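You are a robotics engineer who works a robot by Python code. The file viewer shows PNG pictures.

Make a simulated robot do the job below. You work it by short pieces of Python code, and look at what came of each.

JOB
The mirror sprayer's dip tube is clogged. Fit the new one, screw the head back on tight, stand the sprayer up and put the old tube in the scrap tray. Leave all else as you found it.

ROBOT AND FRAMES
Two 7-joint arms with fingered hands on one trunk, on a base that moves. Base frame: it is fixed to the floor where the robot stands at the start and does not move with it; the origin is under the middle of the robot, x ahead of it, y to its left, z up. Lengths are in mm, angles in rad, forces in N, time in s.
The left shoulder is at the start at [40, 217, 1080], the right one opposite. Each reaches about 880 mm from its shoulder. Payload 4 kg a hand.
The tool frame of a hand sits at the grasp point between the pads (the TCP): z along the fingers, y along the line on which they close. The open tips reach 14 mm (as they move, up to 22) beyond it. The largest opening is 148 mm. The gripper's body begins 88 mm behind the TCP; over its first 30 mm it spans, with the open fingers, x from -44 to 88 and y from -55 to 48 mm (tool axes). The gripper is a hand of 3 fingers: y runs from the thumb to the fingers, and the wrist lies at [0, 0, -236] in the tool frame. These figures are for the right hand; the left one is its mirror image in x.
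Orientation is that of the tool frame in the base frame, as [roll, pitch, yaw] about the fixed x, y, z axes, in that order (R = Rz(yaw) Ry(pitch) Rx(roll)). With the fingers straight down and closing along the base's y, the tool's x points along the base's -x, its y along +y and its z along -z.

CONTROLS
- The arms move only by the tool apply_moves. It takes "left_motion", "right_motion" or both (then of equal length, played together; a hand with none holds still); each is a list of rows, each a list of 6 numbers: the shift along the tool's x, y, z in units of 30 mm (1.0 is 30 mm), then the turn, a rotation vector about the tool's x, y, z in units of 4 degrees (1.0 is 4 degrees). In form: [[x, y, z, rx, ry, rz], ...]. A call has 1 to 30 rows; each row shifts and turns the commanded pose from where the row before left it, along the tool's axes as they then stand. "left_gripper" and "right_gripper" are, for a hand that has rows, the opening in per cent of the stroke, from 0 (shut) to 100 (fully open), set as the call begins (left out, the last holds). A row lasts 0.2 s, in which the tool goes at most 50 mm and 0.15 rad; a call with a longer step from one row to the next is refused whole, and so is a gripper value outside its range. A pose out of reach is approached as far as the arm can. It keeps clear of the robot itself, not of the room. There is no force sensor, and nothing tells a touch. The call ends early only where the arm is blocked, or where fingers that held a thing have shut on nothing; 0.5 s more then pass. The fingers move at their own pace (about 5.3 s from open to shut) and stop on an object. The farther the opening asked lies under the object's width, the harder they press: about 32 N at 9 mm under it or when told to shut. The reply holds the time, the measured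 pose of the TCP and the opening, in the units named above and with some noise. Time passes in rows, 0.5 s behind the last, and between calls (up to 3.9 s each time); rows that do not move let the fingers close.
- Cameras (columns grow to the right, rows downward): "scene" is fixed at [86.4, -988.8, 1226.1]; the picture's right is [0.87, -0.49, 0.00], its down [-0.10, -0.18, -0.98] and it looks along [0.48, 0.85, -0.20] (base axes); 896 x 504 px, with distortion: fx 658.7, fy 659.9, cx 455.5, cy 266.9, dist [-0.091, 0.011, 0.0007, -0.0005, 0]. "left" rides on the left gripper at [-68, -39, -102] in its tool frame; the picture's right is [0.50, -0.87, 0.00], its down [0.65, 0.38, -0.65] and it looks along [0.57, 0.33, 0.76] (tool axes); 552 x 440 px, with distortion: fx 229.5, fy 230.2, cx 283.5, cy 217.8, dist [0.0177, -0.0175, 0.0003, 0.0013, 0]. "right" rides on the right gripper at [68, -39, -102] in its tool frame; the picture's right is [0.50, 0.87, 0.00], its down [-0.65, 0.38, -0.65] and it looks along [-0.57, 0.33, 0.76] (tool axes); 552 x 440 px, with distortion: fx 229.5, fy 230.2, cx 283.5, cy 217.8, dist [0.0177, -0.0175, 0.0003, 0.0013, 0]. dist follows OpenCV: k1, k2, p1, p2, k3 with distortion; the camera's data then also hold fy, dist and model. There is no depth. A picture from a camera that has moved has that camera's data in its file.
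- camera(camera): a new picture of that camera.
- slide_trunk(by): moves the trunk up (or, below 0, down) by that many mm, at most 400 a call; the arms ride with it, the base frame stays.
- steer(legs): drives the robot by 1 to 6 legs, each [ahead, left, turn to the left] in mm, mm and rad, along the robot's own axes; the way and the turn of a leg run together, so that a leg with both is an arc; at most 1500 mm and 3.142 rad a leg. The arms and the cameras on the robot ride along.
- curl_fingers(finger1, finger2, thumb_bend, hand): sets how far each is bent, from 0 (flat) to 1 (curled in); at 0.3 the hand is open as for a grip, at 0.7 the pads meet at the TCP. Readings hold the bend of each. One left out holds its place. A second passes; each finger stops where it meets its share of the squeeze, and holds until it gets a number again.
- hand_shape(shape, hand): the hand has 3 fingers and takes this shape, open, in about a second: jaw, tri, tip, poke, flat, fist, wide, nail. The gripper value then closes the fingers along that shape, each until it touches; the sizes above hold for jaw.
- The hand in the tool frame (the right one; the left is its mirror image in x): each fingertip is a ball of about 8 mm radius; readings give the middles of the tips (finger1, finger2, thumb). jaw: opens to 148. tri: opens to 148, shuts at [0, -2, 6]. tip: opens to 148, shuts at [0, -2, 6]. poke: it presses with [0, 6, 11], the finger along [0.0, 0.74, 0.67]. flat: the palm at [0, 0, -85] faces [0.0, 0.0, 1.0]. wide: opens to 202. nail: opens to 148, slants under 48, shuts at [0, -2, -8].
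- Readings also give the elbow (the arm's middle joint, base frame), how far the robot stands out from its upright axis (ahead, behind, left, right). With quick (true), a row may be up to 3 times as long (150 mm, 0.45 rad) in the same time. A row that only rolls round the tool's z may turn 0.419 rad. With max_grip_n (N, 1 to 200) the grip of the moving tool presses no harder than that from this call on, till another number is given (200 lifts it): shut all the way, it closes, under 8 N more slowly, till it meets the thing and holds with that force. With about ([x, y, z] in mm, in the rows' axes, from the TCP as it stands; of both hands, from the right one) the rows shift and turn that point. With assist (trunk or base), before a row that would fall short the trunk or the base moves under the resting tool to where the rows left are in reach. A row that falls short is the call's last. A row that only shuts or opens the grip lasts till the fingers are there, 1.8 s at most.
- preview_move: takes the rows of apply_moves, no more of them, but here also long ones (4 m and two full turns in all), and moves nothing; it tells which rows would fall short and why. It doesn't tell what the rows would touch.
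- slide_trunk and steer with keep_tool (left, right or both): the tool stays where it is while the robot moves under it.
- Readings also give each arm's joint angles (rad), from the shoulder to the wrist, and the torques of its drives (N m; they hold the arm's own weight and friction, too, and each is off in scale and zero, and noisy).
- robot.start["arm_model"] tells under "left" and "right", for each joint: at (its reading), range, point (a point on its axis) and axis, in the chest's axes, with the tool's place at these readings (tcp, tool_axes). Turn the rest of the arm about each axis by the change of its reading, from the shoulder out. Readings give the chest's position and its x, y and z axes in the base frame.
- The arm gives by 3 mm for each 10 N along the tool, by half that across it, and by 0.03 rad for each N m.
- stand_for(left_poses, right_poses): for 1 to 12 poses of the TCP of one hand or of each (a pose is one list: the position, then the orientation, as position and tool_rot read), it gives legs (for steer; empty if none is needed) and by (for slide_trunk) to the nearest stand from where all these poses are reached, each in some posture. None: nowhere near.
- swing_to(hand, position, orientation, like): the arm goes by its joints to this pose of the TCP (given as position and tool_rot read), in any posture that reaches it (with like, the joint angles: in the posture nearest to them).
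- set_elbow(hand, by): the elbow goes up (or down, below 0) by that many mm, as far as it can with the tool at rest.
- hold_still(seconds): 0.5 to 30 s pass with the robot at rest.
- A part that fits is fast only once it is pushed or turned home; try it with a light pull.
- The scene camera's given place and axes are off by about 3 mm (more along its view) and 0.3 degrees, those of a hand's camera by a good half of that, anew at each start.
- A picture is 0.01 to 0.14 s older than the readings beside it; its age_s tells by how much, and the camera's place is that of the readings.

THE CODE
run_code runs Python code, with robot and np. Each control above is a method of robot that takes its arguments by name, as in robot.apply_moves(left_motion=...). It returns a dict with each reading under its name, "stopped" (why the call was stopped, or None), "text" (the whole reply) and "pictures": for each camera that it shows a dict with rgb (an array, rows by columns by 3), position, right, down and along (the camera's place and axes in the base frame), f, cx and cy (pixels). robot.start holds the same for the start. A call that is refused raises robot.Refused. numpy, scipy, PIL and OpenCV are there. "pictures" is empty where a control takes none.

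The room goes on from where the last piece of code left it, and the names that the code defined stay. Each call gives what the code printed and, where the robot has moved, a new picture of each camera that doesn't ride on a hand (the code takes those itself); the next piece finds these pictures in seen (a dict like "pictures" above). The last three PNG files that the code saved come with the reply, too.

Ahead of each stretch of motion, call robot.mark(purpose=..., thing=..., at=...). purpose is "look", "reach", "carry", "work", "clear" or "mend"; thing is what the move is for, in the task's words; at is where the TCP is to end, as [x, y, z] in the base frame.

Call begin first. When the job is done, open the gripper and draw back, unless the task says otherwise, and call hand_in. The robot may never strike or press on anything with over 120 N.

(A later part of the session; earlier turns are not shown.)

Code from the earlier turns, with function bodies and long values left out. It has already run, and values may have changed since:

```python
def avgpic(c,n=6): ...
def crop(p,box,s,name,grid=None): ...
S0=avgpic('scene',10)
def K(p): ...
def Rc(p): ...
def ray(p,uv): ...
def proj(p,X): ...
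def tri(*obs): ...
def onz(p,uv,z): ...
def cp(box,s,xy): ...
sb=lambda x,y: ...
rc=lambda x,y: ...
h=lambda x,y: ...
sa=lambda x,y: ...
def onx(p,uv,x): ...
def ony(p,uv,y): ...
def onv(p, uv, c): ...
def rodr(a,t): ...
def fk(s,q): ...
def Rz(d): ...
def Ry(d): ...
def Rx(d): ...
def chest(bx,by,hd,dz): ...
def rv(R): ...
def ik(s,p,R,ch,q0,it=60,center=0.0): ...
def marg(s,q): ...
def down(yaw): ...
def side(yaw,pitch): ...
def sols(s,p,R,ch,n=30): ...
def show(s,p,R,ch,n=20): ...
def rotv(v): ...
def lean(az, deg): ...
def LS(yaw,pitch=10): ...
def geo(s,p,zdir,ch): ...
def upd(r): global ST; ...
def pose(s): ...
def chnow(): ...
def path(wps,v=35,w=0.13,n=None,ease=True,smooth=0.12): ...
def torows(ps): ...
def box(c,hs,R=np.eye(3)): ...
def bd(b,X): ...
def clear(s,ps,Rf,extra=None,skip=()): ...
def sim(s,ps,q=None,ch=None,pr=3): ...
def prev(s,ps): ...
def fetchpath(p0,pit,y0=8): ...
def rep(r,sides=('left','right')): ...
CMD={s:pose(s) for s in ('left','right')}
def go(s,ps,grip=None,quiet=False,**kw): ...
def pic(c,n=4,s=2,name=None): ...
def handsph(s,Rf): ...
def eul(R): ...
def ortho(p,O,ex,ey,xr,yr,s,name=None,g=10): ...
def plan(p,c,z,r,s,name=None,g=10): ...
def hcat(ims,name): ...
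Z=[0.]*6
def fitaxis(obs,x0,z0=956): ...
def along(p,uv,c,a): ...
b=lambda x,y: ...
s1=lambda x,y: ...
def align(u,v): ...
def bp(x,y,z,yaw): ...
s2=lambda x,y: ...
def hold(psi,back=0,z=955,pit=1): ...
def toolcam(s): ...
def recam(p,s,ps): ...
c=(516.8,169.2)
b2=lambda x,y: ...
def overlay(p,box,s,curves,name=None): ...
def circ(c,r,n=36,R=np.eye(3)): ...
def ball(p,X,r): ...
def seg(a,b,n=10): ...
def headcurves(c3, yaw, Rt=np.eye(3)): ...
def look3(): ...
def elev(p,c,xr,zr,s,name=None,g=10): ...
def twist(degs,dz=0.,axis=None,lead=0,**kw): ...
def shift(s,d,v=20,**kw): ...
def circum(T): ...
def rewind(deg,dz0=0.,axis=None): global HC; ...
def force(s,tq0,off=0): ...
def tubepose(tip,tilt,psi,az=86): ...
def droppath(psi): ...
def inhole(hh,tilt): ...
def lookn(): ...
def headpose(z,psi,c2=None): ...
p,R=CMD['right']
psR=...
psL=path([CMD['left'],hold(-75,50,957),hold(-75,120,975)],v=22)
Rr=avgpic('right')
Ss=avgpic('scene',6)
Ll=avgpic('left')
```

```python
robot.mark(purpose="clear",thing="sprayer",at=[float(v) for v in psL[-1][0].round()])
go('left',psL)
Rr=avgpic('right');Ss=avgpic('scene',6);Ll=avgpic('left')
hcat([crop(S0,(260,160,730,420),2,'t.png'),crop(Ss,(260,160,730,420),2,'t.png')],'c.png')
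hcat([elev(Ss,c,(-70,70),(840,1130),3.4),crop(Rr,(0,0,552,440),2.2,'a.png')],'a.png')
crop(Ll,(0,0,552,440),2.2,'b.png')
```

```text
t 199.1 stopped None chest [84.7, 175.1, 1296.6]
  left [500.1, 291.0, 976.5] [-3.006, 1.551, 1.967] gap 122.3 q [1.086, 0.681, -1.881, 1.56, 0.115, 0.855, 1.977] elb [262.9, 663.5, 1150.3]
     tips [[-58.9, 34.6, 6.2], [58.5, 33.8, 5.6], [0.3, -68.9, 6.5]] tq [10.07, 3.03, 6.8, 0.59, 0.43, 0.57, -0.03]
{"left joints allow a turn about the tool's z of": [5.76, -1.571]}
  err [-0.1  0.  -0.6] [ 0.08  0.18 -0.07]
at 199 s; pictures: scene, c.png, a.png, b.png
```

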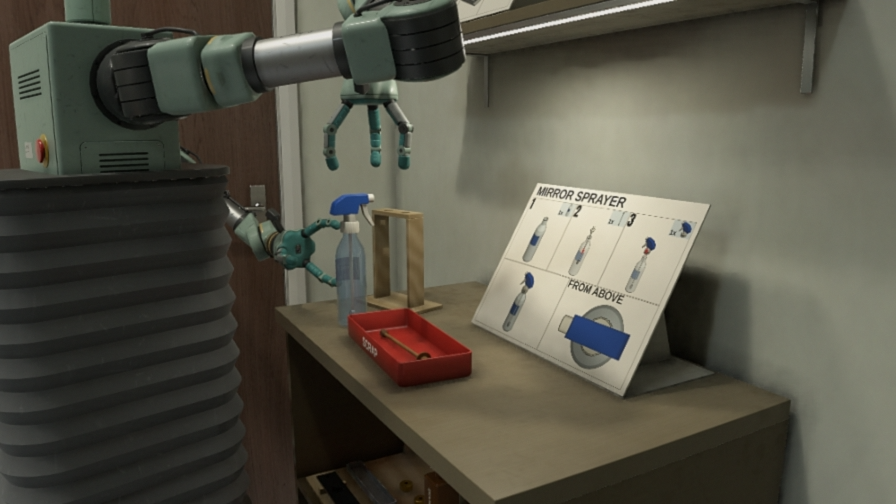

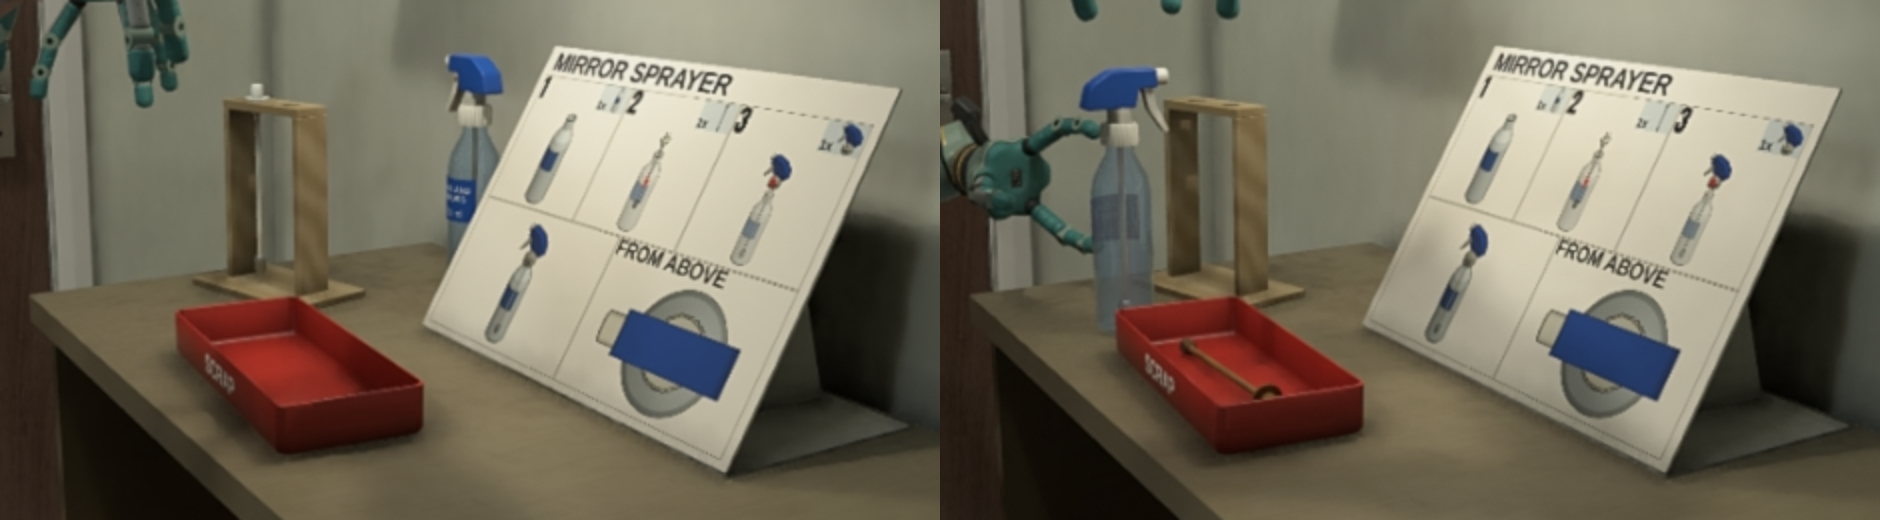

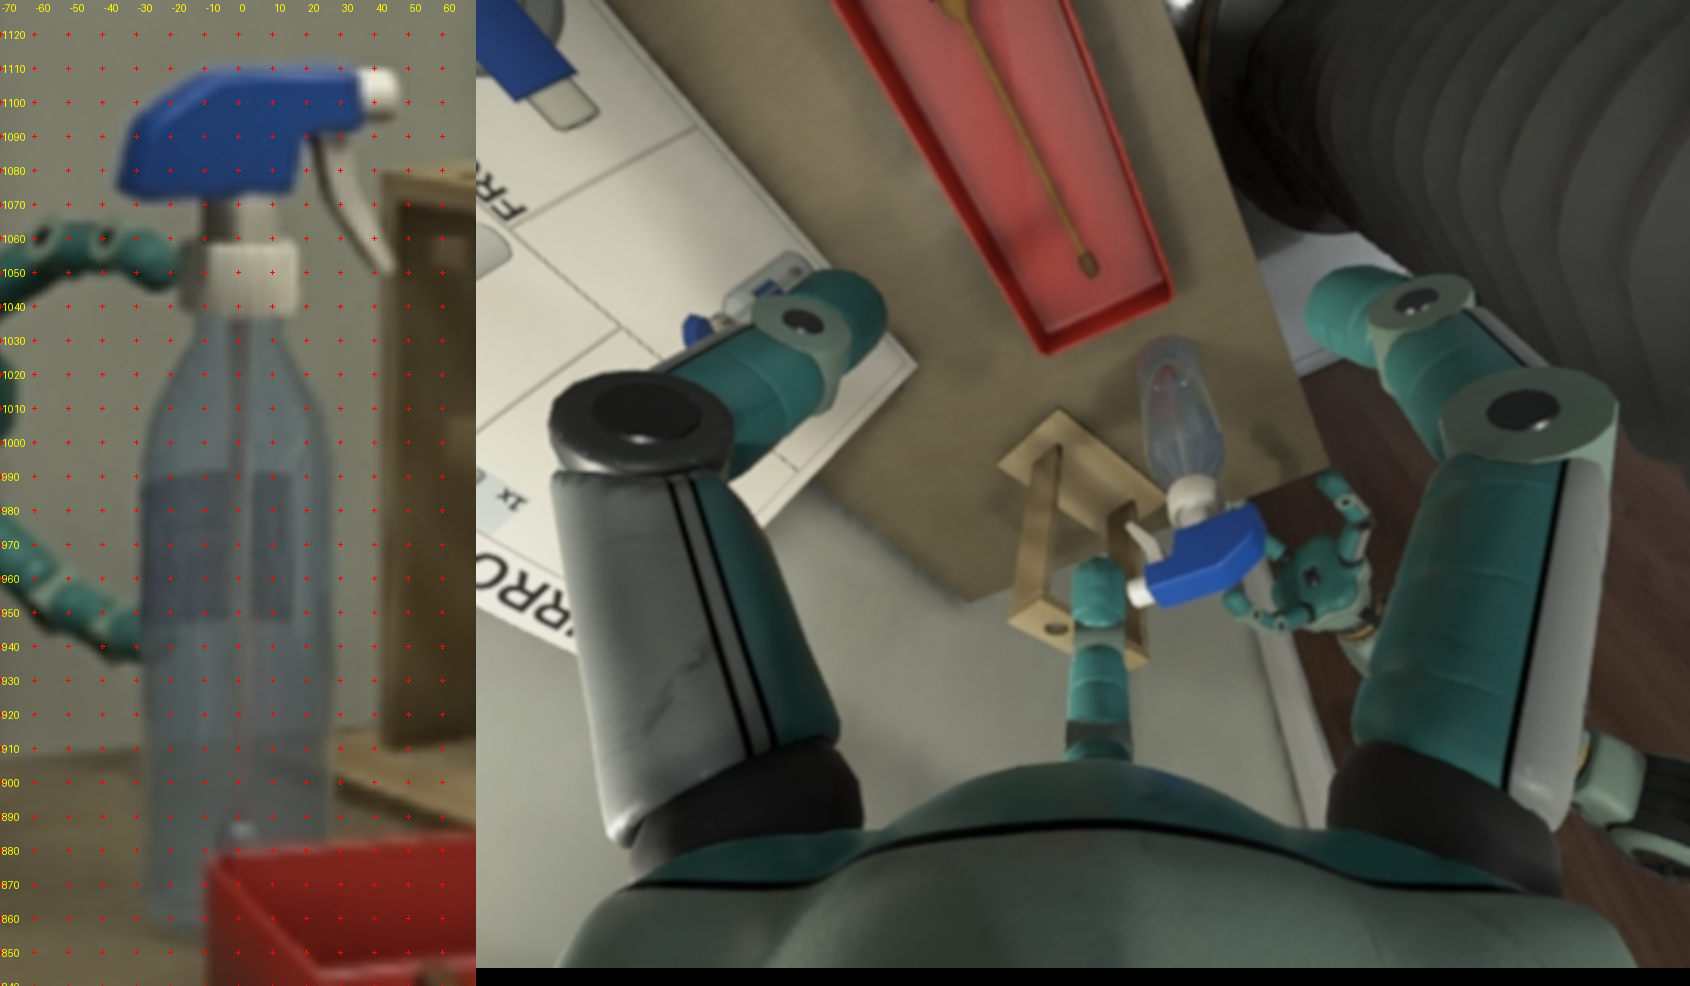

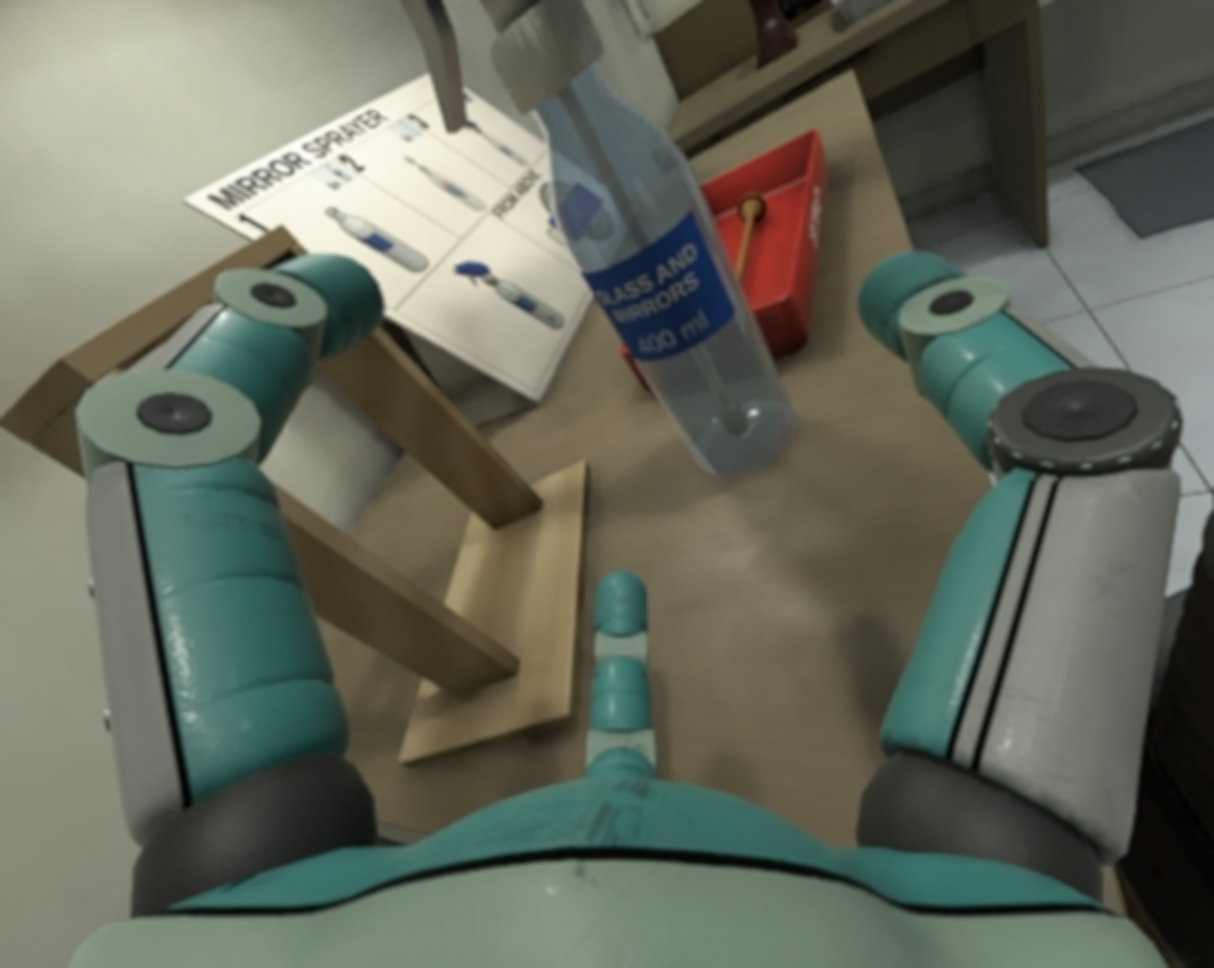

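Request:
hand_in()

```text
Handed in.
```

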